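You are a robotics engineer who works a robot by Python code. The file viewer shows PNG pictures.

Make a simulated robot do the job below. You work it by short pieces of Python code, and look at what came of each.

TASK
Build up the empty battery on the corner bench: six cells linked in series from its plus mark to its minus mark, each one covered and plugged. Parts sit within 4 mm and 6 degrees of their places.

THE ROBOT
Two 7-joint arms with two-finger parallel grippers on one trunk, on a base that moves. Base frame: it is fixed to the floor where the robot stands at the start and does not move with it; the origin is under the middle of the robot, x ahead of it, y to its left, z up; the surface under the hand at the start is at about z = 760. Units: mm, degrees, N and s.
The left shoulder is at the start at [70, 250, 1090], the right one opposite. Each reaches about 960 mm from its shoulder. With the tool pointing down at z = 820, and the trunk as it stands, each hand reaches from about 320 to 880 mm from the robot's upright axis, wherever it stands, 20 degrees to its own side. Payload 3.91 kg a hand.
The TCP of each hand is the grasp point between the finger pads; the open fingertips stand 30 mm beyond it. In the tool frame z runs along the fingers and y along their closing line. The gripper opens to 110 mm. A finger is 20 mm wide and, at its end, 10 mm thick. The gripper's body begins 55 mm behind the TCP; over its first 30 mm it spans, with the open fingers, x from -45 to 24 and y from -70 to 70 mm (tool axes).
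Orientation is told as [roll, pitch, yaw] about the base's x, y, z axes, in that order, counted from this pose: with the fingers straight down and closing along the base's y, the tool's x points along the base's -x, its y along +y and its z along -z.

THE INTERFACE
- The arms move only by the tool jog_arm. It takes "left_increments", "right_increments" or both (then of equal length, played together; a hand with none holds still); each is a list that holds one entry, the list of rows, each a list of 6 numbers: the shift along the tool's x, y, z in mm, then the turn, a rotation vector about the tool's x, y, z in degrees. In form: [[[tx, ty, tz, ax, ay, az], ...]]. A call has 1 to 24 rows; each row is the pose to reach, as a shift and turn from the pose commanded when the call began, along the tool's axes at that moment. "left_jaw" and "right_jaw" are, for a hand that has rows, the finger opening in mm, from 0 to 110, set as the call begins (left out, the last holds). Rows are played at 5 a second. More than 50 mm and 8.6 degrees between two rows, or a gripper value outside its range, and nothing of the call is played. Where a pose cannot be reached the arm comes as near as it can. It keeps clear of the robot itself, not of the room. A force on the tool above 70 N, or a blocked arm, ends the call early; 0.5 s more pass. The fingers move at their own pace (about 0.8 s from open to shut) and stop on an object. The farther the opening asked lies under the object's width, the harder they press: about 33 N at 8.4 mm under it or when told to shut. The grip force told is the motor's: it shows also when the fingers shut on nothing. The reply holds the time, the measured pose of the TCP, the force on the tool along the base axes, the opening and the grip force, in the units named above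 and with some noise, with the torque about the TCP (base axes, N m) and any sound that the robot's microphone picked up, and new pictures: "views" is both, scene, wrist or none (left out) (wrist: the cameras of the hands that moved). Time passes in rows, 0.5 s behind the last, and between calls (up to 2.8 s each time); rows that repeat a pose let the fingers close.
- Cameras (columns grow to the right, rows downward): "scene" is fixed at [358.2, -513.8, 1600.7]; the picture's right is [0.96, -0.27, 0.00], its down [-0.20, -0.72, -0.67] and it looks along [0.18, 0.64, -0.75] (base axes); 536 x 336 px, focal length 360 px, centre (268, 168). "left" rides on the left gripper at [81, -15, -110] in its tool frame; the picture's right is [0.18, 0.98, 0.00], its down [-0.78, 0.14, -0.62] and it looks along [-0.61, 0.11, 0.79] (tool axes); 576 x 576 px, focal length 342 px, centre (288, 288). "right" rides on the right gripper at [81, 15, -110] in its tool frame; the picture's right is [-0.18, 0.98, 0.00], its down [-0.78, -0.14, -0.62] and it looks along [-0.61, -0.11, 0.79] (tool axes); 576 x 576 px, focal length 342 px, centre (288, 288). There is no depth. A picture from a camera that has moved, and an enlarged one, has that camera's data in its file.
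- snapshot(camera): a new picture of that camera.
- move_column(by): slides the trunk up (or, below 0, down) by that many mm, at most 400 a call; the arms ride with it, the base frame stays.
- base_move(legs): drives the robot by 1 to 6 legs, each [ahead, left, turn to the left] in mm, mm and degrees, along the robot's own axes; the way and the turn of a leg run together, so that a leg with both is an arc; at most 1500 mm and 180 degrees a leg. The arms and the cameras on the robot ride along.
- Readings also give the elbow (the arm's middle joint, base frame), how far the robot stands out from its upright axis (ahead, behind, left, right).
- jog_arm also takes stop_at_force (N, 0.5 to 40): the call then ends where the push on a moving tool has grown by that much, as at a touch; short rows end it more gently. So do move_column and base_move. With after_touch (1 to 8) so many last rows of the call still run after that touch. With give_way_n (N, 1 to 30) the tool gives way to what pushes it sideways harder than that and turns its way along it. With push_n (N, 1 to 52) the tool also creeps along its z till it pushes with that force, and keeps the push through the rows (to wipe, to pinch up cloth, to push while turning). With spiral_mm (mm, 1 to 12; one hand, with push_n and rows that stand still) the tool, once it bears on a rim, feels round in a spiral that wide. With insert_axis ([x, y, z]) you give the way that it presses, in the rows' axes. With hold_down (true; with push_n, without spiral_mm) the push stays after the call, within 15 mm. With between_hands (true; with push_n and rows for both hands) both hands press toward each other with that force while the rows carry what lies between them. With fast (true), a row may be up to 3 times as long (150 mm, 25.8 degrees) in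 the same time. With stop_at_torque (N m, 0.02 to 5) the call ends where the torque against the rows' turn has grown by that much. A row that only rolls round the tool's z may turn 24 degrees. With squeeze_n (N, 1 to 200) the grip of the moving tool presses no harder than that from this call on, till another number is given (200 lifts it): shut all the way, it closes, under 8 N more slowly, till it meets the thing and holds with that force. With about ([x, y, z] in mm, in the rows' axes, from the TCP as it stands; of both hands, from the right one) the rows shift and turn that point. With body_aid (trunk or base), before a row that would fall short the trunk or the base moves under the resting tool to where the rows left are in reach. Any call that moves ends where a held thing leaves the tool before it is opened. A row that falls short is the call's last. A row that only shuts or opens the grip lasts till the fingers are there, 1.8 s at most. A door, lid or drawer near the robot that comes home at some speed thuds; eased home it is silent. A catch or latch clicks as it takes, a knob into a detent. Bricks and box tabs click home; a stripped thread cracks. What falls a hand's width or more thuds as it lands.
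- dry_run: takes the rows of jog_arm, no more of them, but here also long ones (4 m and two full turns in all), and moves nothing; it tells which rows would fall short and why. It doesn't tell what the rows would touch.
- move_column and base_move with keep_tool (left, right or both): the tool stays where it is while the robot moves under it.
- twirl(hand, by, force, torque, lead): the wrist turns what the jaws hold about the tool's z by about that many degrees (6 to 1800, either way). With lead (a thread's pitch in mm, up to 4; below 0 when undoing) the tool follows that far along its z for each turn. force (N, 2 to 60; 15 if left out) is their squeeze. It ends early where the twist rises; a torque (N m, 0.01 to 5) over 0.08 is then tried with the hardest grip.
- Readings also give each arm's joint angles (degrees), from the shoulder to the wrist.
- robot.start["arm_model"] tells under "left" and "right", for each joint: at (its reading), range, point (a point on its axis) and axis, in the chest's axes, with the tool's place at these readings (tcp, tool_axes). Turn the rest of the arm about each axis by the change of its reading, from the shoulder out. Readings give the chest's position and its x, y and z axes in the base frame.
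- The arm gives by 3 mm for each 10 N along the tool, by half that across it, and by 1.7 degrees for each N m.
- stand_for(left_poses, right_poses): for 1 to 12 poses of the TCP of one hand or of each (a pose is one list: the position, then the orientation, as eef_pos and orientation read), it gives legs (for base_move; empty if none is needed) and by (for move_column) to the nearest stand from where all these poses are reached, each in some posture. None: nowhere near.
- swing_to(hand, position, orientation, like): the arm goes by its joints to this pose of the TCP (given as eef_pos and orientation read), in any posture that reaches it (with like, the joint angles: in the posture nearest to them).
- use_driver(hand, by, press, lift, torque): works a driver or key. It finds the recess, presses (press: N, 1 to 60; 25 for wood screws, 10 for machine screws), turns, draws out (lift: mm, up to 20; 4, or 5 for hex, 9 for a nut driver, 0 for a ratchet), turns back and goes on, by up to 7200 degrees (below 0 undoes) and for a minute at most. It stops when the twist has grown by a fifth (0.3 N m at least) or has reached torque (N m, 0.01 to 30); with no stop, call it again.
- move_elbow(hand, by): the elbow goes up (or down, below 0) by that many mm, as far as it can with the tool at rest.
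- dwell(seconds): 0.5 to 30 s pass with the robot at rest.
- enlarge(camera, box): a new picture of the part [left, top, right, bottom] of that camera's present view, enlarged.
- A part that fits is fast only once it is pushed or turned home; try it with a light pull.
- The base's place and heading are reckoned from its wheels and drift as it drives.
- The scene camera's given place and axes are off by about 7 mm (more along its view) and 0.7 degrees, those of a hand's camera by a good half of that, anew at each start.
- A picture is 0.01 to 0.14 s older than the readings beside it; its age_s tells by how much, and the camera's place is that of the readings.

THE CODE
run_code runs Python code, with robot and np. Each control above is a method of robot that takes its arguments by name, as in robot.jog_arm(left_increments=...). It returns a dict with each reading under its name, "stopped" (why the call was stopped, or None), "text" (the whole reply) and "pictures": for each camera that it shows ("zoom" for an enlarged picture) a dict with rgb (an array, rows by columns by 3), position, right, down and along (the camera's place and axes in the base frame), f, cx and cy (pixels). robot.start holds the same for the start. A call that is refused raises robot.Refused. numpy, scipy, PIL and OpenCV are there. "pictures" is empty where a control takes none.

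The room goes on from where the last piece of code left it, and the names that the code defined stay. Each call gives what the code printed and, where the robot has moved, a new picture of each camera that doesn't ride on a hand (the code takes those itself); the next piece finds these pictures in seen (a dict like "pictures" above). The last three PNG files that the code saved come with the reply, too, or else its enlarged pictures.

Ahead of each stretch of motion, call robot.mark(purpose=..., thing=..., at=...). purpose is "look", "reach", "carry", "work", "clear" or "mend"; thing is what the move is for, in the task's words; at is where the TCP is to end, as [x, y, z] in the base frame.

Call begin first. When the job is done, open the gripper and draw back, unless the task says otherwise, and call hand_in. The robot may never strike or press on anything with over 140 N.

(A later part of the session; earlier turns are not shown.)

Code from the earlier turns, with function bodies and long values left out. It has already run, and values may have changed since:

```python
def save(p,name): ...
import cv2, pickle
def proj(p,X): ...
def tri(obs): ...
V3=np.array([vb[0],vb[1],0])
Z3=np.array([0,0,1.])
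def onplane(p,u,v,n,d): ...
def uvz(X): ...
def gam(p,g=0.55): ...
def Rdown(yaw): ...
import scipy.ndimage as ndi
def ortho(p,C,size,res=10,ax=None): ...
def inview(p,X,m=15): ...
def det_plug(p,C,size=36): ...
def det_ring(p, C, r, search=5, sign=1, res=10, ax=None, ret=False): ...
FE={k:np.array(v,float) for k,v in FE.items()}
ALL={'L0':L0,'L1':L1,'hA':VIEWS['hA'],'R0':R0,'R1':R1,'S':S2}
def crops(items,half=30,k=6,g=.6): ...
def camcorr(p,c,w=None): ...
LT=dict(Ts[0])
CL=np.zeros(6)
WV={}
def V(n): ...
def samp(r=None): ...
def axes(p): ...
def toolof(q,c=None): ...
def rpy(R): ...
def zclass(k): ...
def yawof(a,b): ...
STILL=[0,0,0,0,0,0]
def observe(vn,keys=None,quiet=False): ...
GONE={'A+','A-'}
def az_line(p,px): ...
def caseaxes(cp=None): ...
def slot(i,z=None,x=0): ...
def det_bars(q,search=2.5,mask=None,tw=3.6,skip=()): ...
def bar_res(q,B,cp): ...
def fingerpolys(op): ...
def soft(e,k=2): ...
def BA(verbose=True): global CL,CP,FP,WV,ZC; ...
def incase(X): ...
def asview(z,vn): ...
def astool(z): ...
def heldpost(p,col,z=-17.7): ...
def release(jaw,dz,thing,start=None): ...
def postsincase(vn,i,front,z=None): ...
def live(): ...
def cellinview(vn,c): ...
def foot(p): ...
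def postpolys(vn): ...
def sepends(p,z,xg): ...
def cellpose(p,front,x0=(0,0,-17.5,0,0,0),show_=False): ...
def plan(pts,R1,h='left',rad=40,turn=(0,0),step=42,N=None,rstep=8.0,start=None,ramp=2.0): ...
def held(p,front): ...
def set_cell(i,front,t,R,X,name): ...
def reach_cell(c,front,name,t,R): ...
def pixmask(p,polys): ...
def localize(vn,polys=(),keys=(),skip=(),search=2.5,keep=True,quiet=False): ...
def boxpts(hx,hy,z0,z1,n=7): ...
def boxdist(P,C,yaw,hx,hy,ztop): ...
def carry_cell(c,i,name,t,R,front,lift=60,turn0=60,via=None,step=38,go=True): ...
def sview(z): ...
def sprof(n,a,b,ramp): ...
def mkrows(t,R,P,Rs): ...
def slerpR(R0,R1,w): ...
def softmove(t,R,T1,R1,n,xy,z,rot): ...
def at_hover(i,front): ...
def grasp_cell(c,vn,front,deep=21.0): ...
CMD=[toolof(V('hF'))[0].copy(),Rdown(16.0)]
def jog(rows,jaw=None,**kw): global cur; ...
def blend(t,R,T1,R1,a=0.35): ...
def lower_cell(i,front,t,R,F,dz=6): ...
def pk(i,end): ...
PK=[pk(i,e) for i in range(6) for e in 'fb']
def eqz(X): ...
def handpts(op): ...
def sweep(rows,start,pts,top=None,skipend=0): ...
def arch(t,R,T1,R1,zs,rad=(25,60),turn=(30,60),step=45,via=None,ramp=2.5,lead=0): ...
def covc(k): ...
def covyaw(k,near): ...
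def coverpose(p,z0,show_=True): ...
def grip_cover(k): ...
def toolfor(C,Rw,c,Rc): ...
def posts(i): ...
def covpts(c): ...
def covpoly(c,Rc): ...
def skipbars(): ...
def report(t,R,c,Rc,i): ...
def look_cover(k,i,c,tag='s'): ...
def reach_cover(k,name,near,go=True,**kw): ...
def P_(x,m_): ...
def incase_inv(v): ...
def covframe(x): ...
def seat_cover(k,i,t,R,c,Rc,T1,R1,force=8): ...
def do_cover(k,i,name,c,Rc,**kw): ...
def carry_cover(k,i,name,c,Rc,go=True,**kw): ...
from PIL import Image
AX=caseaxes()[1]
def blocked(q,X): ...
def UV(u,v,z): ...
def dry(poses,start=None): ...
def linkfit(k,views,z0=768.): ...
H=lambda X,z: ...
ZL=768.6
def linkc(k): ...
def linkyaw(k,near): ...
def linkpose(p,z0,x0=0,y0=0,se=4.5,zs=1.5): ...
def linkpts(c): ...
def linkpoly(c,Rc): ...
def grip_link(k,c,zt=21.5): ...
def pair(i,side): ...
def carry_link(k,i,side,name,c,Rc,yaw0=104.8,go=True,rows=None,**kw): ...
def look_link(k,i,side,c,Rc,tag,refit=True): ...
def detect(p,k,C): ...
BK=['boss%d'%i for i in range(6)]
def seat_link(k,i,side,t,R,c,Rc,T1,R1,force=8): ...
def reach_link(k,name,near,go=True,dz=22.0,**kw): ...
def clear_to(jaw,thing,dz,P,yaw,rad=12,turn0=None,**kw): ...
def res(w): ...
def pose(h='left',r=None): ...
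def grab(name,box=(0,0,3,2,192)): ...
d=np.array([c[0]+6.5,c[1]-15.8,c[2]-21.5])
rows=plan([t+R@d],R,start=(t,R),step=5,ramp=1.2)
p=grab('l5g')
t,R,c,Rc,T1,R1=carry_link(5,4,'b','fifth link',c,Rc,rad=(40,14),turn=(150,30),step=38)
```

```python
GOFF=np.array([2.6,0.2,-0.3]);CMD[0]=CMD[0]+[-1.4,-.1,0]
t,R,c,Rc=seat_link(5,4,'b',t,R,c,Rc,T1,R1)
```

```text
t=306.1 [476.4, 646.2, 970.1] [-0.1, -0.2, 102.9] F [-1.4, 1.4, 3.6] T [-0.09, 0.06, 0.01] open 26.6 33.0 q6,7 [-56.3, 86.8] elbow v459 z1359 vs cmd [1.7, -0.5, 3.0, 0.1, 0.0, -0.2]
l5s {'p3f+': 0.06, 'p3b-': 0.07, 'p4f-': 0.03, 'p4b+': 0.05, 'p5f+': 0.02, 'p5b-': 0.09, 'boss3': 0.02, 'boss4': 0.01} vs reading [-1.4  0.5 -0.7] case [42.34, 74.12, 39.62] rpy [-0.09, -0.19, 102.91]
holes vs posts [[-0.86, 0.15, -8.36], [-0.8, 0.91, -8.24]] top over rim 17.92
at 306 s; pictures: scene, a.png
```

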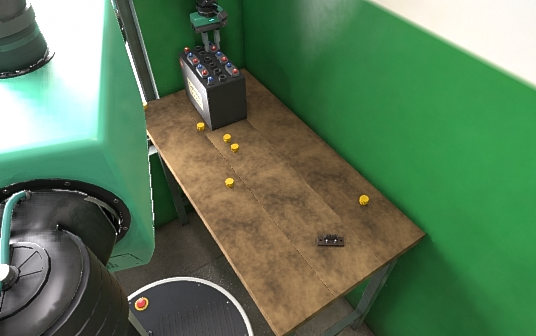

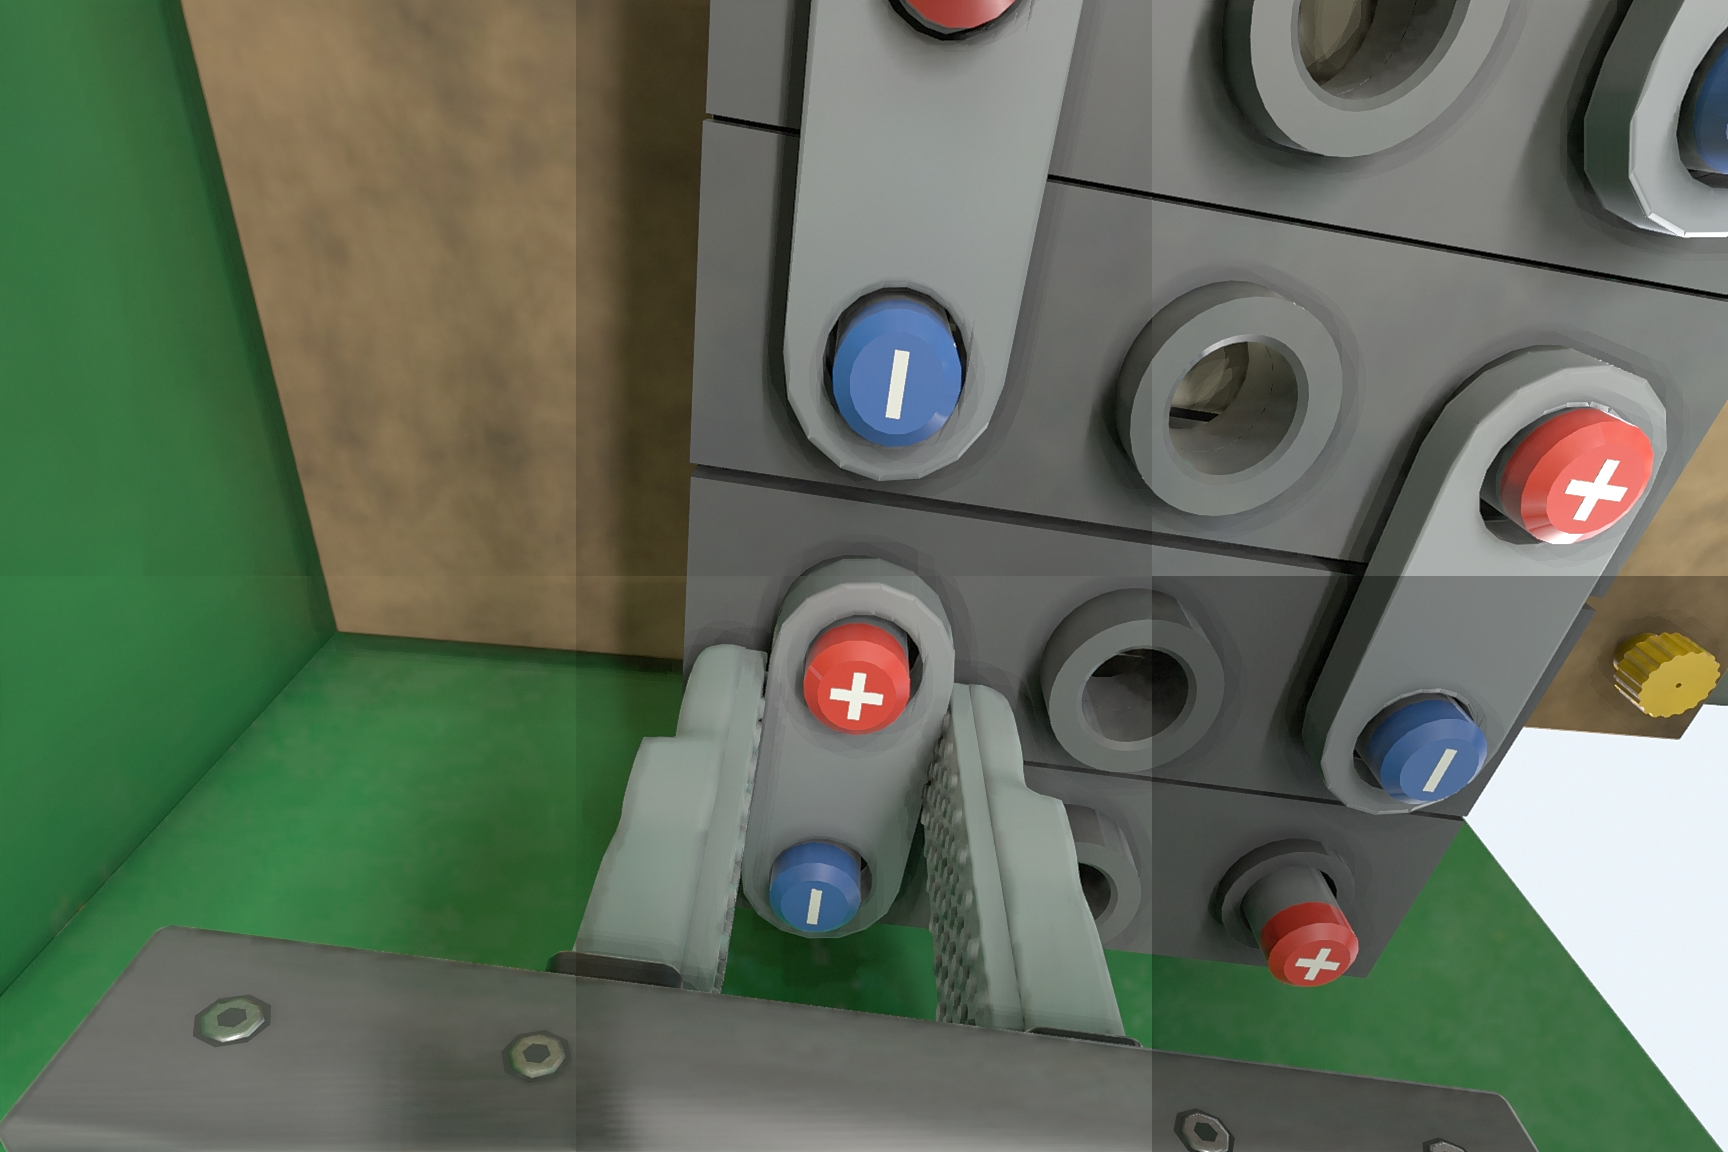

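```python
q=V('l5s')
for r_ in (7.5,8,8.5,9,9.5):
    print(r_,[ (np.round(incase(o[0])-incase(FE['boss3']),2).tolist(),round(o[1],2),round(o[2],2)) for o in [det_ring(q,FE['boss3'],r_,1.0,0,ret=True)] if o])
im,_=ortho(q,FE['boss3'],32,25,AX)
# side view of plugL
ims=[im]
for vn in ('c3g2','c3g'):
    if vn not in WV: WV[vn]=np.zeros(6)
    q=V(vn);P=FE['plugL'];X=det_plug(q,P,44) if vn=='c3g2' else P;print(X)
    d=X-q['position'];d[2]=0;d/=np.linalg.norm(d);ax=np.stack([np.cross(d,Z3),Z3,-d],1)
    im,_=ortho(q,X-[0,0,16],(32,32),25,ax);ims.append(im)
u,v=proj(V('c3g2'),FE['plugL']-[0,0,12]);cr=ALL['c3g2']['rgb'][int(v)-130:int(v)+130,int(u)-130:int(u)+130]
ims[2]=cv2.resize(cr,(800,800),interpolation=cv2.INTER_CUBIC)
Image.fromarray(np.hstack(ims)).save('a.png')
for k in ('plugF','plugL','plug1','plug2','plug3','plugR'): print(k,incase(FE[k]),uvz(FE[k]))
t,R=pose();H=lambda X,z:np.r_[X[:2],z]
for k,y in (('plugF',100),('plug1',80),('plug2',80),('plug3',70),('plugR',70)):
    print(k);dry([(H(t,1020),103),(H(FE[k],1000),y),(H(FE[k],802),y)])
```

```text
7.5 [([0.35, -0.23, 0.0], np.float64(7.9), np.float64(0.86))]
8 [([0.34, -0.23, 0.0], np.float64(7.9), np.float64(0.86))]
8.5 [([-0.44, -0.13, 0.0], np.float64(8.58), np.float64(0.65))]
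9 [([-0.06, -0.01, -0.0], np.float64(8.93), np.float64(0.43))]
9.5 [([0.61, 0.37, 0.0], np.float64(9.58), np.float64(0.42))]
[386.7 443.9 783.5]
[385.1 444.3 783.5]
plugF [-231.9  112.  -145.9] [382.4 520.7 783.5]
plugL [ -98.9  -98.1 -145.9] [503.6 303.6 783.5]
plug1 [ -46.  -196.5 -145.9] [550.9 202.4 783.5]
plug2 [ -43.8 -249.7 -145.9] [550.1 149.1 783.5]
plug3 [-123.5 -373.4 -145.9] [463.7  30.1 783.5]
plugR [ 181.2 -622.8 -145.9] [ 754.  -236.   783.5]
plugF
every row is in reach
plug1
every row is in reach
plug2
every row is in reach
plug3
left hand would fall short: row 2, 3 (row 2: joint 4 at its end (1 is at the shoulder); short by 84.0 mm and 5.0 degrees; another posture of the arm reaches the last pose; with body_aid the robot looks for a place from which the rows are in reach)
plugR
every row is in reach
at 306 s; pictures: scene
```

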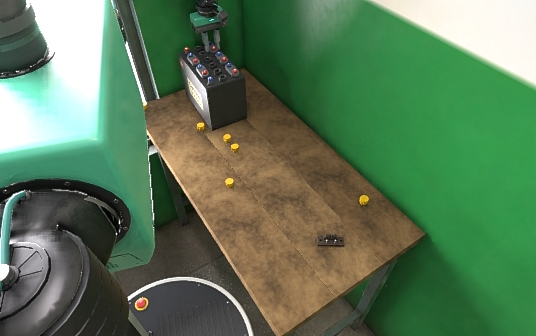

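```python
import os;print(os.getcwd())
im=np.hstack(ims);Image.fromarray(im).resize((1800,600)).save('c.png')
```

```text
/workdir/runs/start0
at 306 s; pictures: c.png
```

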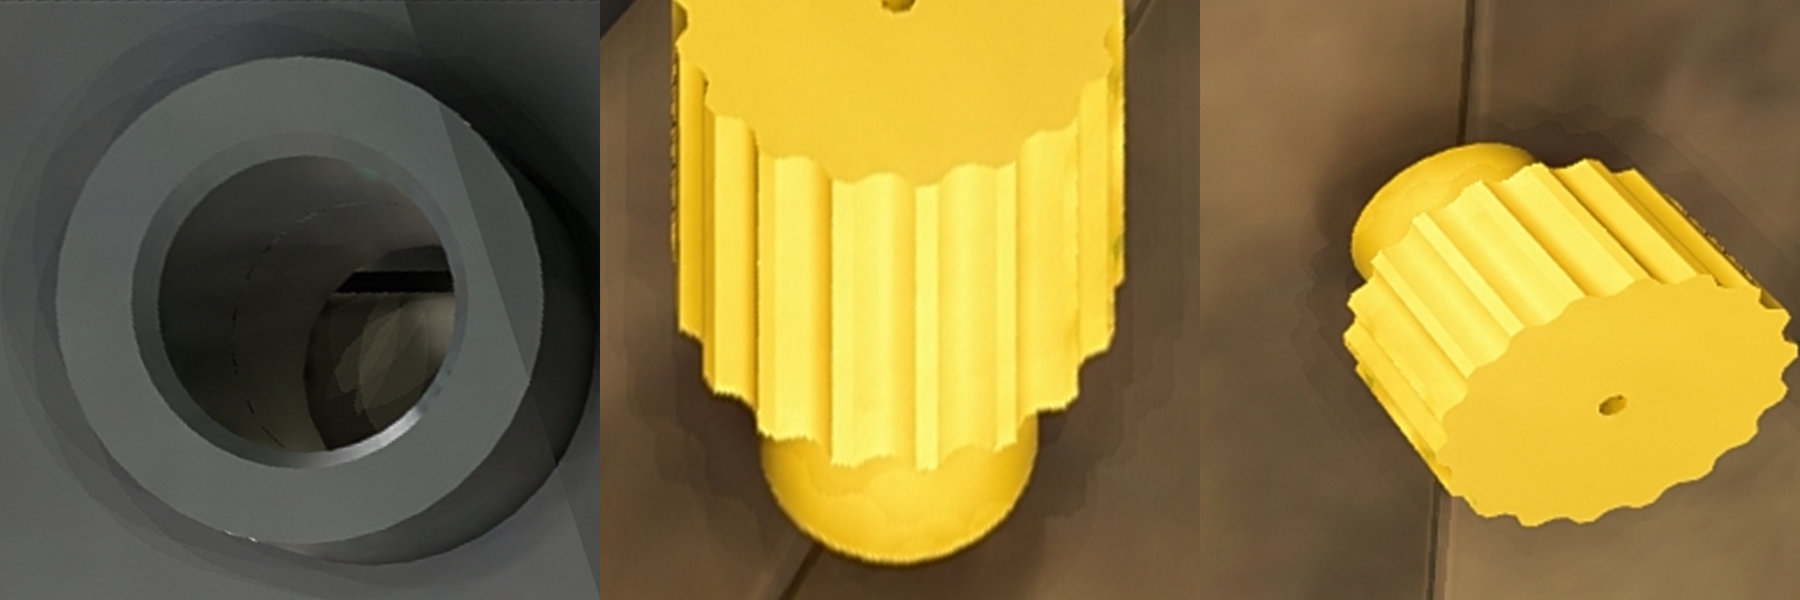

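```python
ZP=783.5;PH=24.4
FE['plugL']=np.array([385.6,444.0,ZP])
def plugpose(p,z0,x0=0,y0=0):
    q=astool(p);X=det_plug(q,[x0,y0,z0],40);print('plug top in tool',None if X is None else np.round(X,2).tolist());return X
def plugpts(c): return np.array([(r*np.cos(a),r*np.sin(a),z) for a in np.arange(8)*np.pi/4 for r,z in((12,0),(12,14.4),(7.5,PH))])+c
def plugpoly(c): return cv2.convexHull(np.float32(proj(camcorr(LT,CL),plugpts(c))))[:,0]
def inreach(rows):
    d=robot.dry_run(left_increments=[rows]);assert 'every row is in reach' in d['text'],d['text']
def ease(rows): return rows[:-1]+[(np.array(rows[-1])*.75+np.array(rows[-2])*.25).tolist(),rows[-1]]
def reach_plug(k,name,yaw,pts=None,rad=(10,70),turn=(40,60),go=True,step=45,jaw=38):
    t,R=pose();T1=np.r_[FE[k][:2],ZP+19.0];R1=Rdown(yaw)
    pts=pts or [t+[0,0,6],np.r_[T1[:2],t[2]+6]]
    rows=ease(plan(pts+[T1],R1,start=(t,R),rad=list(rad),turn=turn,step=step,ramp=2.5))
    sw=sweep(rows,(t,R),handpts(jaw),top=5);print(len(rows),sw);inreach(rows)
    if not go:return rows
    assert min(sw.values())>4 and len(rows)<25
    robot.mark(purpose='reach',thing=name,at=T1.round().tolist())
    r=jog(rows,jaw=jaw);assert not r['stopped']
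    vn=k+'_p';p=grab(vn);ALL[vn]=p;save(gam(p,.9),'b.png')
    return plugpose(p,p['t'][2]-ZP)
def grip_plug(k,c):
    if abs(c[0])>3 or abs(c[1])>2.5 or not 17<c[2]<21:
        jog([[c[0],c[1],c[2]-19,0,0,0]]*2);c=np.array([0,0,pose()[0][2]-ZP])
    r=jog([STILL]*3,jaw=0);GONE.add(k);assert 21<r['left_opening']<26
    vn=k+'_g';p=grab(vn);ALL[vn]=p;save(gam(p,.9),'a.png')
    return plugpose(p,(c[2]+p['t'][2]-ZP)/2,c[0])
release(32,32,'fifth link')
p=grab('l5r');ALL['l5r']=p;save(gam(p,.7),'a.png');localize('l5r',[],keys=PK+BK,skip='all',keep=False)
t,R=pose()
c=reach_plug('plugF','first plug',100,pts=[t+[0,0,6],[330,615,t[2]+6],np.r_[FE['plugF'][:2],900]],rad=(8,80,60))
```

```text
t=308.0 [477.1, 647.2, 998.8] [0.0, -0.2, 102.9] F [-0.4, 1.5, 0.5] T [-0.03, 0.0, 0.02] open 31.8 0.0 q6,7 [-58.9, 86.6] elbow v454 z1374 vs cmd [2.5, 0.5, -0.3, 0.1, 0.1, -0.2]
l5r {'p2f-': 0.08, 'p3f+': 0.03, 'p3b-': 0.06, 'p4f-': 0.06, 'p4b+': 0.08, 'p5f+': 0.04, 'p5b-': 0.09, 'boss3': 0.08, 'boss4': 0.46} vs reading [-1.3 -1.3  0.2] case [42.94, 73.18, 69.28] rpy [-0.01, -0.17, 102.88]
13 {'case': 27.8, 'posts': 12.6, 'wallF': 0.9, 'wallB': 119.7}
Traceback (most recent call last):
  File "code113", line 30, in <module>
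    c=reach_plug('plugF','first plug',100,pts=[t+[0,0,6],[330,615,t[2]+6],np.r_[FE['plugF'][:2],900]],rad=(8,80,60))
  File "code113", line 16, in reach_plug
    assert min(sw.values())>4 and len(rows)<25
           ^^^^^^^^^^^^^^^^^^^^^^^^^^^^^^^^^^^
AssertionError
at 308 s; pictures: scene, a.png
```

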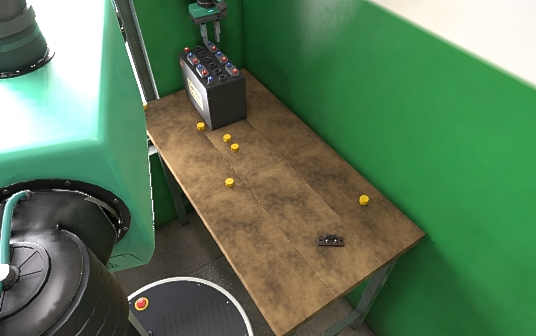

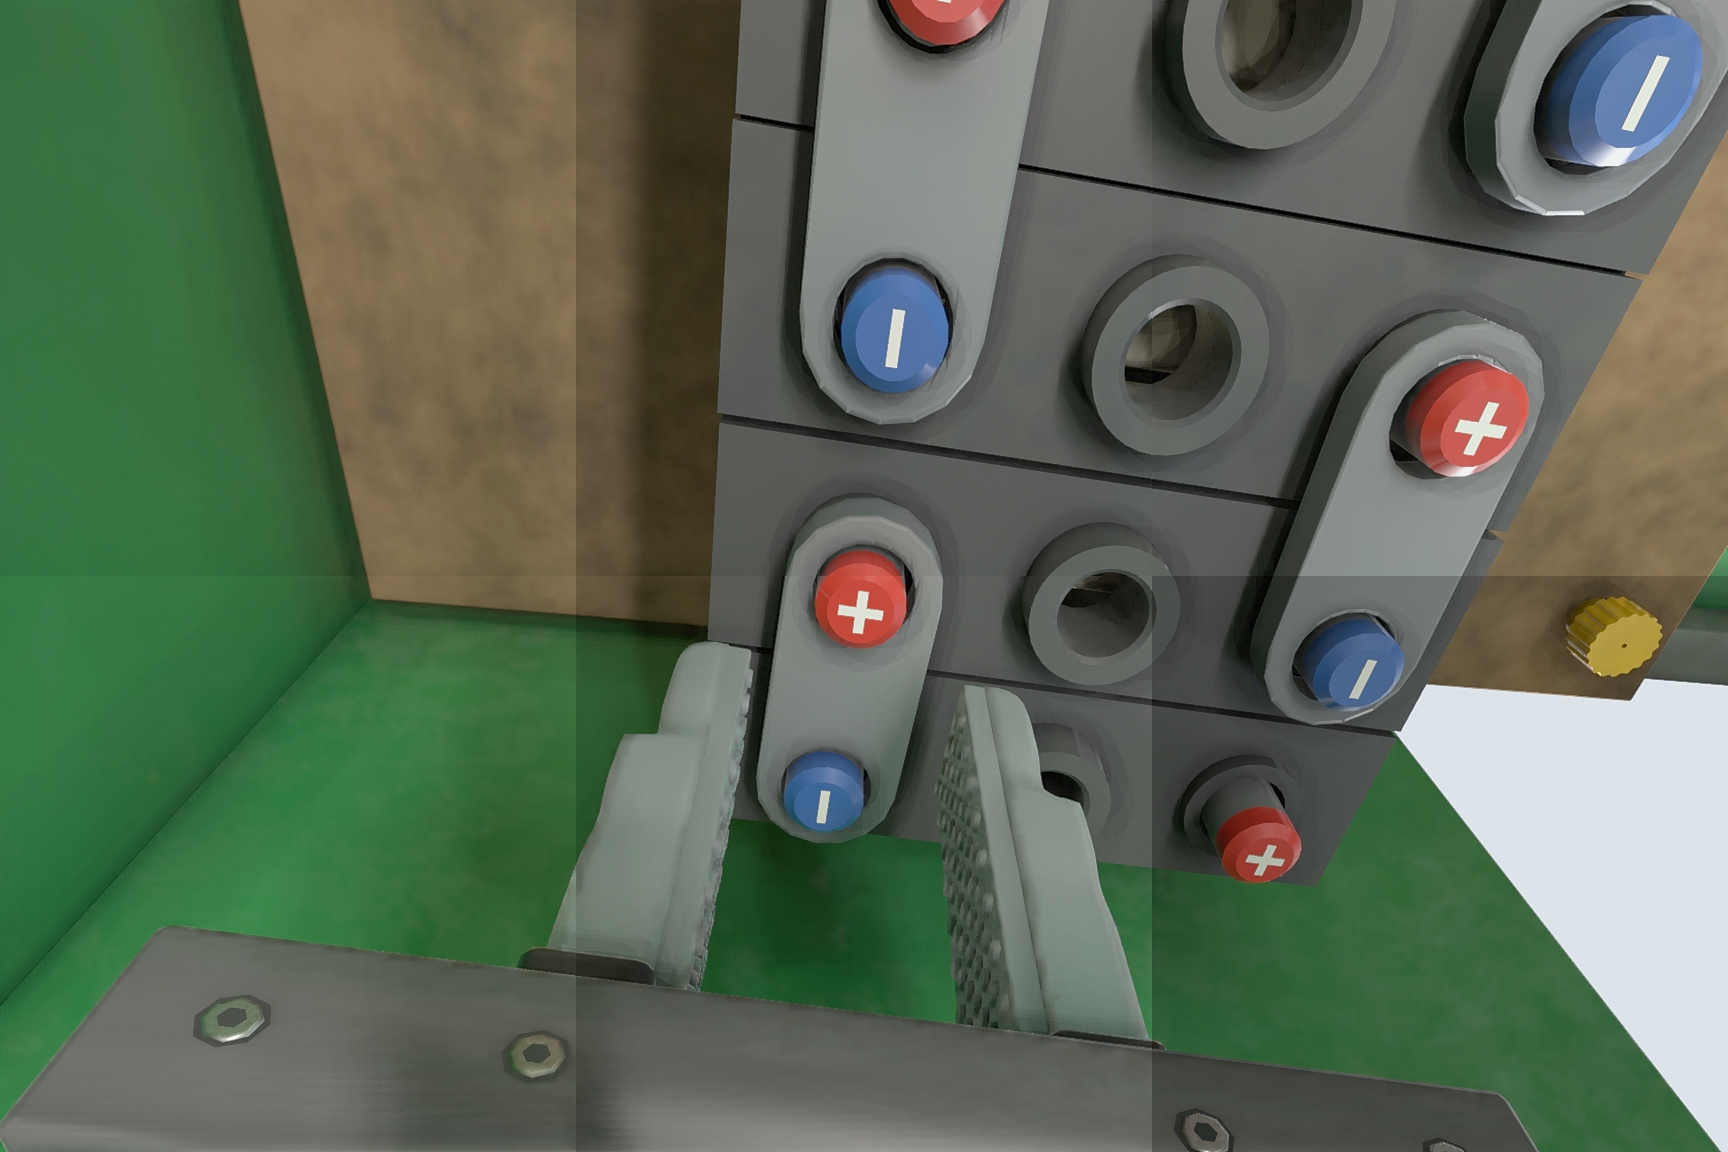

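```python
GOFF=np.array([1.4,0.0,-0.3]);CMD[0]=CMD[0]+[-1.2,-.2,0]
for vn,pxs in (('l1h',((1105,740),(1218,1055))),('l1s',((1114,783),(1212,1055))),('l4h',((1291,908),(1372,1075))),('l5h',((1395,730),(1727,1148)))):
    print(vn,[np.round(uvz(onplane(V(vn),*px,V3,560))).tolist() for px in pxs])
# inner corner of the window frame, seen from several places
X,e=tri([(V('l1h'),1663,763),(V('l1s'),1686,795),(V('l2h'),1630,828),(V('l2s'),1664,852)]);print('glass corner',uvz(X),e)
t,R=pose();print(uvz(t))
pts=[t+[0,0,6],UV(500,478,t[2]+6),UV(384,490,930),np.r_[FE['plugF'][:2],860]]
rows=reach_plug('plugF','first plug',104,pts=pts,rad=(8,60,60,40),go=False)
print(np.round([uvz(t+R@np.array(x[:3])) for x in rows]).tolist())
```

```text
l1h [[448.0, 560.0, 750.0], [447.0, 560.0, 919.0]]
l1s [[448.0, 560.0, 750.0], [447.0, 560.0, 888.0]]
l4h [[449.0, 560.0, 793.0], [450.0, 560.0, 881.0]]
l5h [[449.0, 560.0, 788.0], [449.0, 560.0, 969.0]]
glass corner [  2.1 643.7 538.4] [np.float64(2.109047974543886), np.float64(0.8388591692964739), np.float64(1.3198302787704934), np.float64(0.8667743750743524)]
[655.1 467.7 998.5]
13 {'case': 33.1, 'posts': 12.7, 'wallF': 20.6, 'wallB': 120.9}
[[650.0, 468.0, 1004.0], [623.0, 470.0, 1004.0], [581.0, 473.0, 1005.0], [537.0, 476.0, 1003.0], [494.0, 479.0, 994.0], [455.0, 483.0, 975.0], [418.0, 487.0, 951.0], [390.0, 496.0, 919.0], [383.0, 512.0, 879.0], [382.0, 520.0, 838.0], [382.0, 521.0, 811.0], [382.0, 521.0, 805.0], [382.0, 521.0, 803.0]]
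at 308 s; pictures: scene
```

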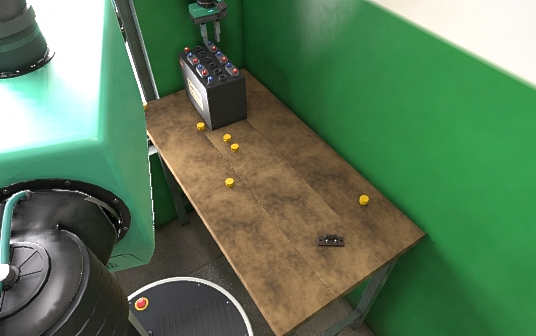

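```python
c=reach_plug('plugF','first plug',104,pts=pts,rad=(8,60,60,40))
```

```text
13 {'case': 33.1, 'posts': 12.7, 'wallF': 20.6, 'wallB': 120.9}
t=310.9 [200.0, 611.0, 804.8] [0.0, 0.0, 103.9] F [-0.2, -0.7, 0.1] T [-0.01, 0.01, 0.0] open 37.6 0.0 q6,7 [-13.6, 64.3] elbow v467 z1347 vs cmd [0.5, -0.7, 2.3, 0.1, 0.1, -0.3]
plug top in tool [-2.33, 0.87, 21.0]
at 311 s; pictures: scene, b.png
```

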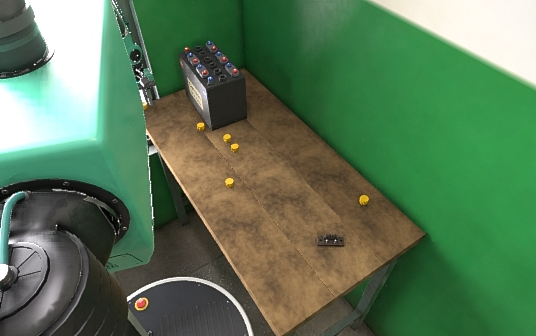

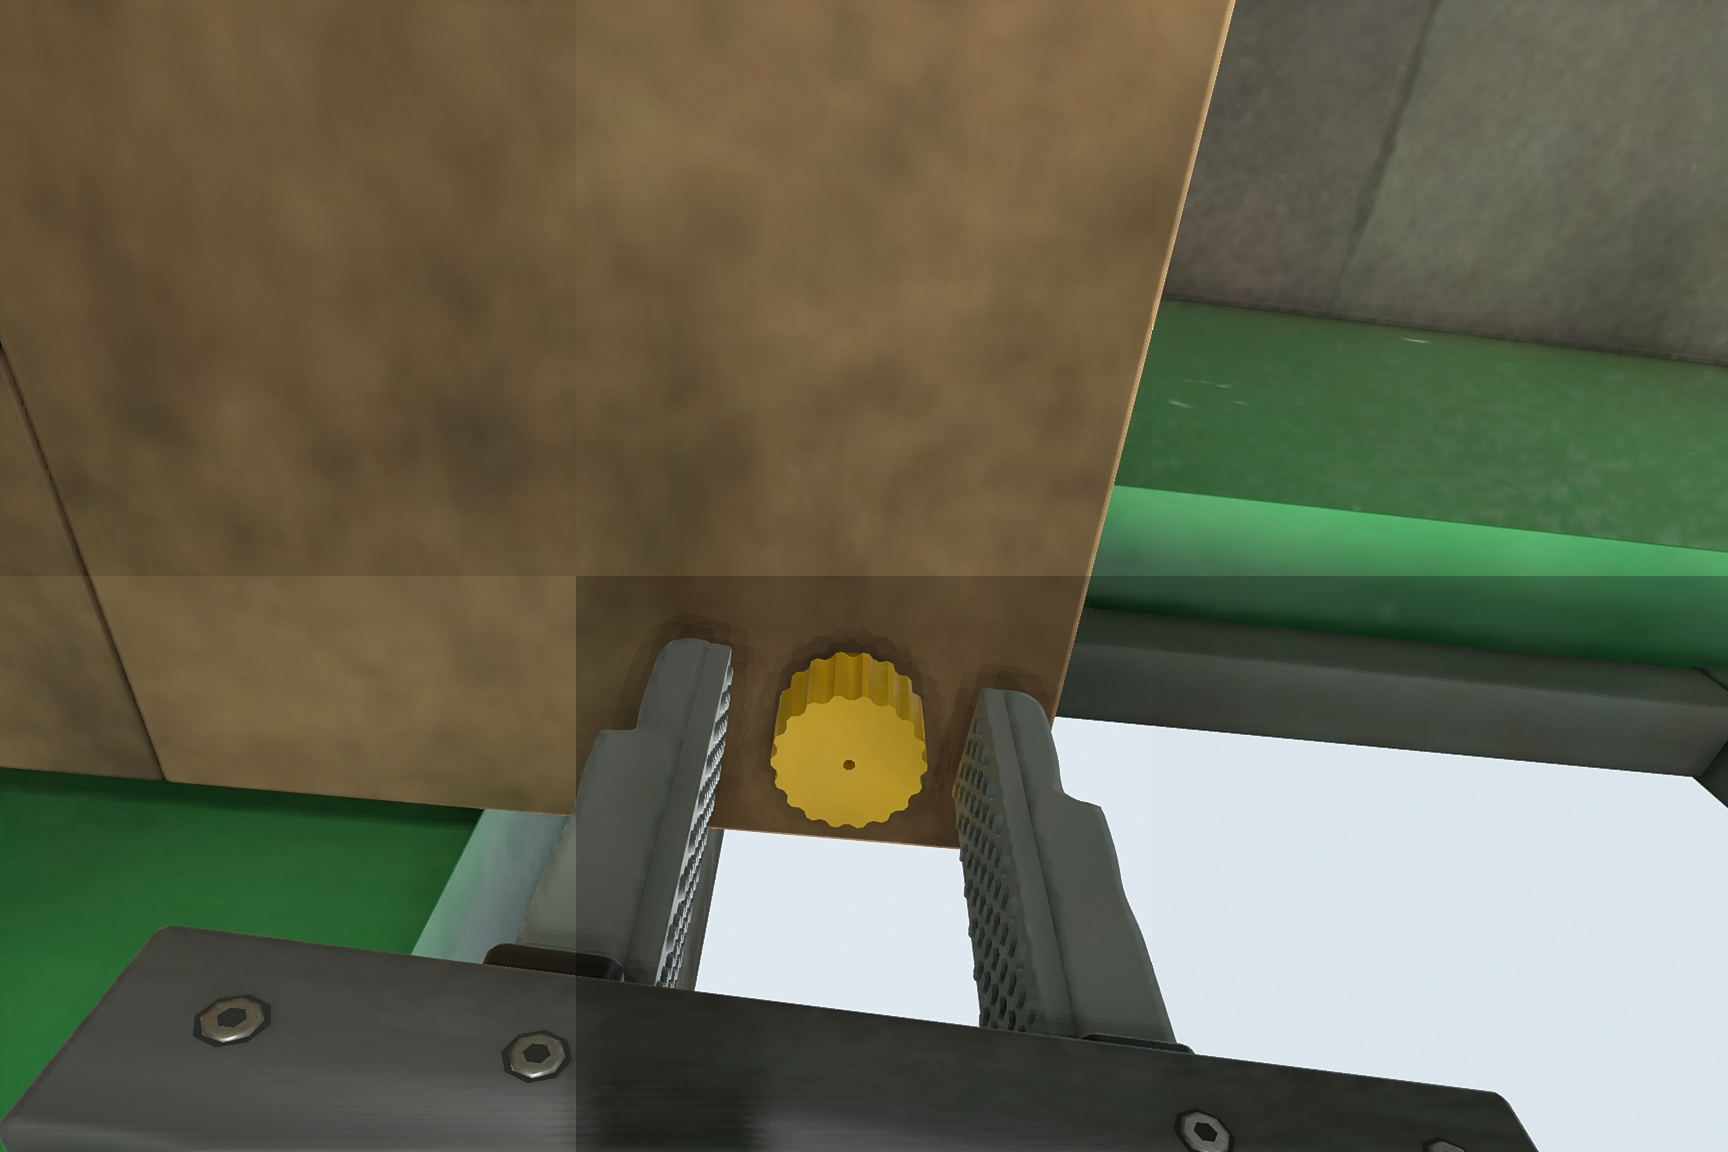

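```python
c=grip_plug('plugF',np.array([c[0],c[1],21.5]))
```

```text
t=311.5 [199.0, 612.9, 801.2] [0.0, 0.0, 104.0] F [-0.8, 0.0, -0.3] T [0.0, -0.01, 0.02] open 37.6 0.0 q6,7 [-13.6, 63.2] elbow v470 z1348 vs cmd [0.9, -0.8, 1.2, 0.1, 0.1, -0.2]
t=312.5 [200.4, 613.0, 800.5] [0.0, 0.0, 104.0] F [0.2, -0.1, -0.6] T [-0.02, 0.01, 0.01] open 22.0 33.2 q6,7 [-13.6, 63.5] elbow v468 z1348 vs cmd [2.3, -0.7, 0.5, 0.1, 0.1, -0.2]
  > left_mean force: [0.08, -0.06, 0.24]
  > right_mean force: [0.39, 0.04, 0.05]
plug top in tool [0.08, -0.5, 17.05]
at 313 s; pictures: scene, a.png
```

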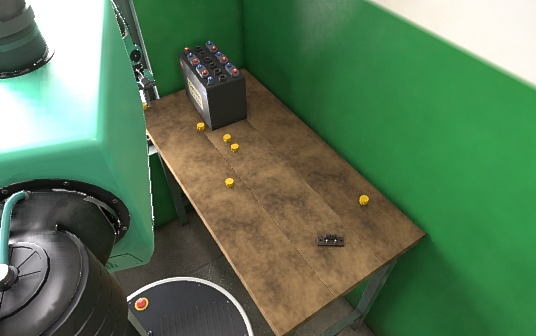

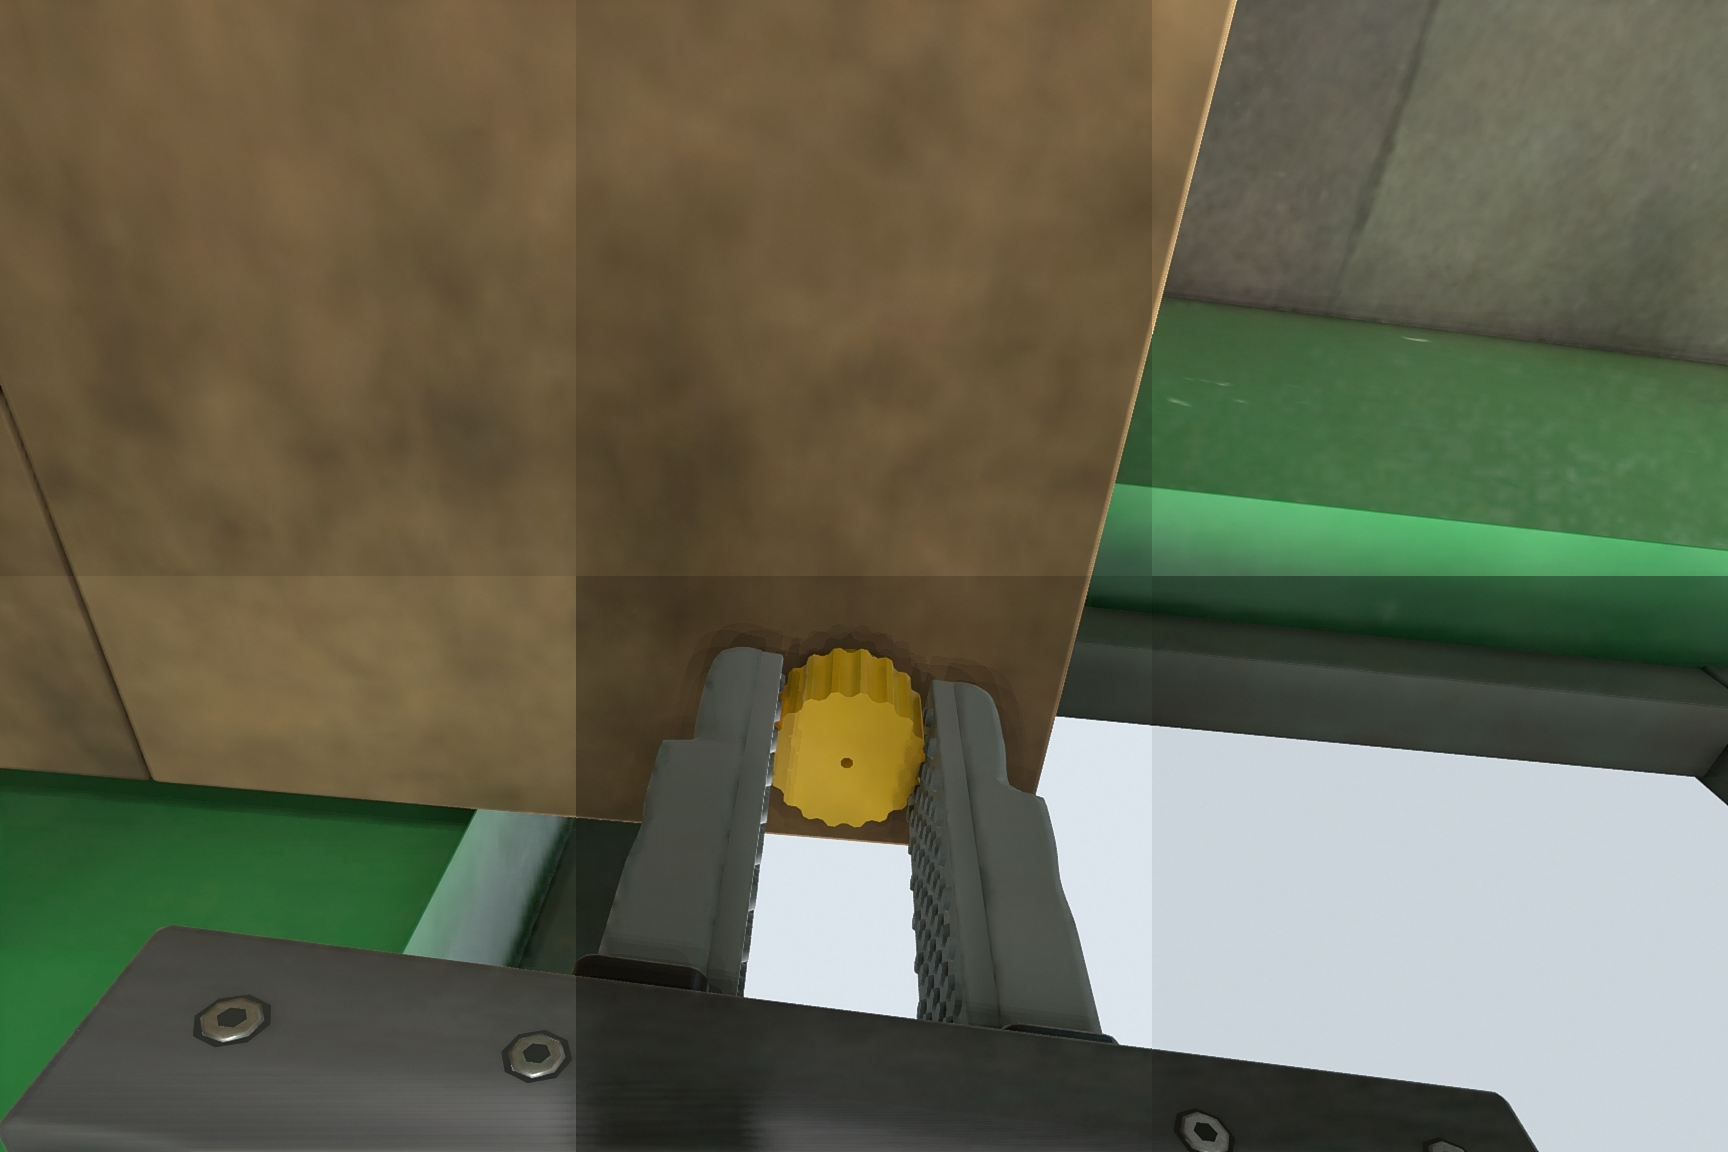

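```python
def plugrad(q,C,ax=None,show=None):
    # mean radius of the fluted top face, fitted with an 18/20-fold profile
    res=20;im,X=ortho(q,C,30,res,ax);f=np.sqrt(im.astype(float)+4)
    th=np.linspace(0,2*np.pi,720,endpoint=False);rs=np.arange(10,13.4,.05)
    px=300-.5+res*rs[None]*np.cos(th)[:,None];py=300-.5-res*rs[None]*np.sin(th)[:,None]
    P=np.stack([ndi.map_coordinates(ndi.gaussian_filter(f[...,k],1.5),[py,px],order=1) for k in range(2)],-1)
    G=np.linalg.norm(np.gradient(P,axis=1),axis=2);G=G/(G.max(1,keepdims=True)+.02)
    best=None
    def prof(x,n): 
        ph=n*th+x[3];return x[2]+x[0]*np.cos(th)+x[1]*np.sin(th)+x[4]*np.cos(ph)+x[5]*np.cos(2*ph)
    Gs=ndi.gaussian_filter1d(G,1.5,axis=1)
    def sc(x,n): return -ndi.map_coordinates(Gs,[np.arange(720),(prof(x,n)-10)/.05],order=1,mode='nearest').mean()
    from scipy.optimize import minimize
    cand=sorted([(sc([0,0,r,ph,.35,0.05],n),r,ph,n) for n in (18,) for r in np.arange(11,12.1,.1) for ph in np.arange(0,6.28,.4)])[:2]
    for _,r,ph,n in cand:
        s=minimize(sc,[0,0,r,ph,.35,.05],args=(n,),method='Powell')
        if best is None or s.fun<best.fun:best=s
    if show is not None:
        r=prof(best.x,18);o=im.copy()
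        for a,rr in zip(th[::3],r[::3]):cv2.circle(o,(int(300+res*rr*np.cos(a)),int(300-res*rr*np.sin(a))),1,(255,0,0),-1)
        show.append(o)
    return best.x,-best.fun
sh=[]
for vn in ('l1p','l1g'):
    q=astool(ALL[vn]);z0={'l1p':23.1,'l1g':21.7}[vn]-(ZP-ZL)
    X=det_plug(q,ALL[vn]['R'].T@(FE['plugF']-ALL[vn]['t'])*[1,1,0]+[0,0,z0],40);x,s=plugrad(q,X,show=sh);print(vn,X,np.round(x,3),s)
for vn,z0 in (('plugF_p',21.0),('plugF_g',17.05)):
    q=astool(ALL[vn]);X=det_plug(q,[0,0,z0],40);x,s=plugrad(q,X,show=sh);print(vn,X,np.round(x,3),s)
Image.fromarray(np.hstack(sh)).resize((1800,450)).save('c.png')
```

```text
l1p [71.1 67.   8.2] [-0.   0.  11.5  2.   0.4  0. ] 0.7049113259221852
l1g [71.8 66.   6.8] [-0.   0.  11.5  2.   0.4  0. ] 0.7012372149287098
plugF_p [-2.3  0.9 21. ] [-0.  -0.  11.7  5.6  0.5  0. ] 0.7681855100976352
plugF_g [ 0.1 -0.5 17.1] [ 0.5  0.6 11.7  6.3  0.4 -0. ] 0.45766959908395094
at 313 s; pictures: c.png
```

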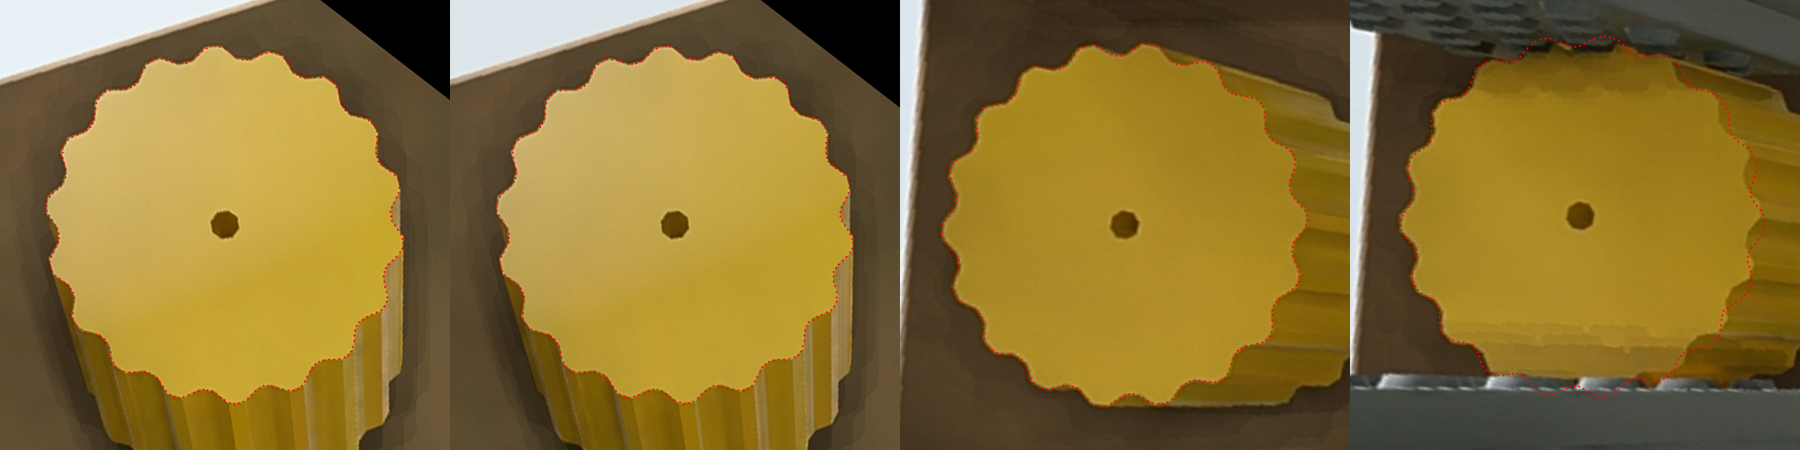

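```python
def plughole(q,C,search=5,ax=None):
    im,X=ortho(q,C,2*search+8,10,ax);g=im[...,1].astype(float)
    dog=ndi.gaussian_filter(g,16)-ndi.gaussian_filter(g,5);n=g.shape[0];Y,Xx=np.mgrid[:n,:n]
    f=im.astype(float);yel=ndi.uniform_filter((f[...,0]-f[...,2]>60).astype(float),51)>.85
    d=np.where((np.hypot(Y-n/2,Xx-n/2)<search*10)&yel,dog,0)
    if d.max()<3:return None
    j,i=np.unravel_index(d.argmax(),d.shape);rr=np.hypot(Y-j,Xx-i);bg=np.median(g[(rr>14)&(rr<20)]);lo=np.percentile(g[rr<6],70)
    w=np.clip((bg-g)/(bg-lo),0,1)*(rr<14);w=np.clip(w-.25,0,.5)
    return (X*w[...,None]).sum((0,1))/w.sum()
from scipy.optimize import minimize
def plugrad(q,C,ax=None,lim=55):
    res=20;im,X=ortho(q,C,30,res,ax);f=np.sqrt(im.astype(float)+4)
    th=np.linspace(0,2*np.pi,720,endpoint=False);th=th[np.abs(np.sin(th))<=np.sin(np.radians(lim))];rs=np.arange(10,13.4,.05)
    px=300-.5+res*rs[None]*np.cos(th)[:,None];py=300-.5-res*rs[None]*np.sin(th)[:,None]
    P=np.stack([ndi.map_coordinates(ndi.gaussian_filter(f[...,k],1.5),[py,px],order=1) for k in range(2)],-1)
    G=np.linalg.norm(np.gradient(P,axis=1),axis=2);G=G/(G.max(1,keepdims=True)+.02);Gs=ndi.gaussian_filter1d(G,1.5,axis=1)
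    prof=lambda x:x[1]+x[0]*np.cos(th)+.43*np.cos(18*th+x[2])
    sc=lambda x:-ndi.map_coordinates(Gs,[np.arange(len(th)),(prof(x)-10)/.05],order=1,mode='nearest').mean()
    x0=min(([0,r,ph] for r in np.arange(11,12.1,.05) for ph in np.arange(0,6.28,.2)),key=sc)
    s=minimize(sc,x0,method='Nelder-Mead',options=dict(initial_simplex=np.array(x0)+np.vstack([np.zeros(3),np.diag([.05,.05,.1])])));return s.x,-s.fun
for vn,z0 in (('l1p',8.2),('l1g',6.8),('plugF_p',21.0),('plugF_g',17.05)):
    q=astool(ALL[vn]);X=plughole(q,[71.5,66.5,z0] if vn[0]=='l' else [0,0,z0]);x,s=plugrad(q,X);print(vn,np.round(X,2).tolist(),np.round(x,3).tolist(),round(s,2))
for vn in ('l2h','l1h','l1s','l5h','l5r','l4h'):
    q=V(vn);X=plughole(q,FE['plugF']);print(vn,X)
print(tri([(V(vn),*proj(V(vn),plughole(V(vn),FE['plugF']))) for vn in ('l1p','l2h','l1h','l1s','l5h','l5r','l4h')]))
```

```text
l1p [71.14, 66.98, 8.2] [-0.009, 11.529, 2.013] 0.67
l1g [71.76, 65.95, 6.8] [-0.008, 11.519, 2.017] 0.67
plugF_p [-2.35, 0.87, 21.0] [-0.019, 11.74, 5.633] 0.78
plugF_g [0.45, 0.1, 17.05] [-0.026, 11.601, 5.574] 0.77
l2h [201.8 613.2 783.5]
l1h [202.6 613.3 783.5]
l1s [201.6 613.3 783.5]
l5h [201.7 613.3 783.5]
l5r [201.7 613.3 783.5]
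l4h [201.7 613.3 783.5]
(array([202.8, 613. , 784.5]), [np.float64(0.31073789813687935), np.float64(0.3892786986992042), np.float64(0.48095787580920846), np.float64(0.27797523682849723), np.float64(0.22699100546167272), np.float64(0.20765890798717265), np.float64(0.08239640600684221)])
at 313 s; pictures: none, as the robot has not moved
```

```python
ZP=784.1;PH=25.;RP=11.47
for k in ('plug1','plug2','plug3','plugL','plugR'):FE[k][2]=ZP
def plugpose(p,z0,x0=0,y0=0,ax=None):
    q=astool(p);X=plughole(q,[x0,y0,z0],6,ax)
    if X is None: print('no plug seen');return None
    x,s=plugrad(q,X,ax);Y=q['position']+(X-q['position'])*RP/x[1]
    print('plug top in tool',np.round(Y,2).tolist(),'at guess',np.round(X,2).tolist(),'fit',round(s,2),round(x[0],2));return Y if s>.55 else X
def look_plug(k,i,c,tag,refit=True,ax=None):
    vn=k+'_'+tag;p=grab(vn);ALL[vn]=p;save(gam(p,.75),'a.png')
    c2=plugpose(p,c[2],c[0],c[1],ax)
    if refit and c2 is not None: c=c2
    t,R=localize(vn,[plugpoly(c)],keys=PK+[b for j,b in enumerate(BK) if j!=i and j not in PLUGGED],skip='all',keep=False)
    if tag=='h':
        q=V(vn)
        for j in range(6):
            if j not in PLUGGED and inview(q,FE[BK[j]],60):
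                o=det_ring(q,FE[BK[j]],13,1.5,0,ret=True)
                if o is not None:
                    d=incase(o[0])-incase(FE[BK[j]]);print(' boss',j,np.round(d[:2],2).tolist(),round(o[1],2),round(o[2],2),end=';')
                    if o[2]>.6 and abs(o[1]-13)<.12 and np.linalg.norm(d)<1.2: FE[BK[j]]=o[0]
    print('\nplug top vs boss',np.round(incase(t+R@(c if c2 is None else c2))-incase(FE[BK[i]]),2).tolist())
    return t,R,c
PLUGGED=[]
def carry_plug(k,i,name,c,R1,mid,rad,turn=(40,40),go=True,step=45,ax=None):
    t,R=pose();B=FE[BK[i]];T1=B+[0,0,7+PH]-R1@c;zs=T1[2]+19
    pts=[np.r_[m[:2],zs] if m[2]==0 else np.array(m,float) for m in mid]+[np.r_[T1[:2],zs],T1]
    rows=plan(pts,R1,start=(t,R),rad=list(rad)+[14],turn=turn,step=step,ramp=3)
    rows=ease(rows) if len(rows)<24 else rows
    sw=sweep(rows,(t,R),np.vstack([handpts(23),plugpts(c)]),top=5,skipend=3);print(len(rows),sw);inreach(rows)
    if not go:return rows
    assert min(sw.values())>4
    robot.mark(purpose='carry',thing=name+' into its cover',at=(T1-[0,0,17]).round().tolist())
    r=jog(rows);assert not r['stopped']
    return look_plug(k,i,c,'h',ax=ax)+(T1,R1)
c=plugpose(ALL['plugF_g'],16)
t,R=pose()
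t,R,c,T1,R1=carry_plug('plugF',5,'first plug',c,Rdown(104.8),[t+[0,0,22],UV(420,480,900),UV(470,478,0)],(15,60,50))
```

```text
plug top in tool [1.36, -0.04, 15.61] at guess [1.11, 0.0, 16.0] fit 0.77 -0.03
13 {'case': 37.0, 'posts': 15.7, 'wallF': 9.3, 'wallB': 177.8}
t=315.4 [426.2, 664.9, 992.4] [-0.1, 0.2, 104.9] F [0.2, -1.0, -0.5] T [-0.03, 0.03, -0.02] open 22.0 33.2 q6,7 [-53.8, 81.9] elbow v456 z1398 vs cmd [0.9, 0.1, -0.9, -0.1, -0.0, -0.1]
plug top in tool [1.52, -0.06, 15.37] at guess [1.36, -0.03, 15.61] fit 0.75 -0.04
plugF_h {'p3f+': 0.13, 'p4f-': 0.09, 'p4b+': 0.13, 'p5f+': 0.05, 'p5b-': 0.1, 'boss4': 0.45} vs reading [ 0.4 -0.2  1.2] case [-1.06, 104.06, 63.85] rpy [-0.09, 0.18, 104.91]
 boss 4 [-0.22, -0.37] 12.98 0.93; boss 5 [-0.05, 0.02] 12.98 0.55;
plug top vs boss [-1.16, 1.87, 32.49]
at 315 s; pictures: scene, a.png
```

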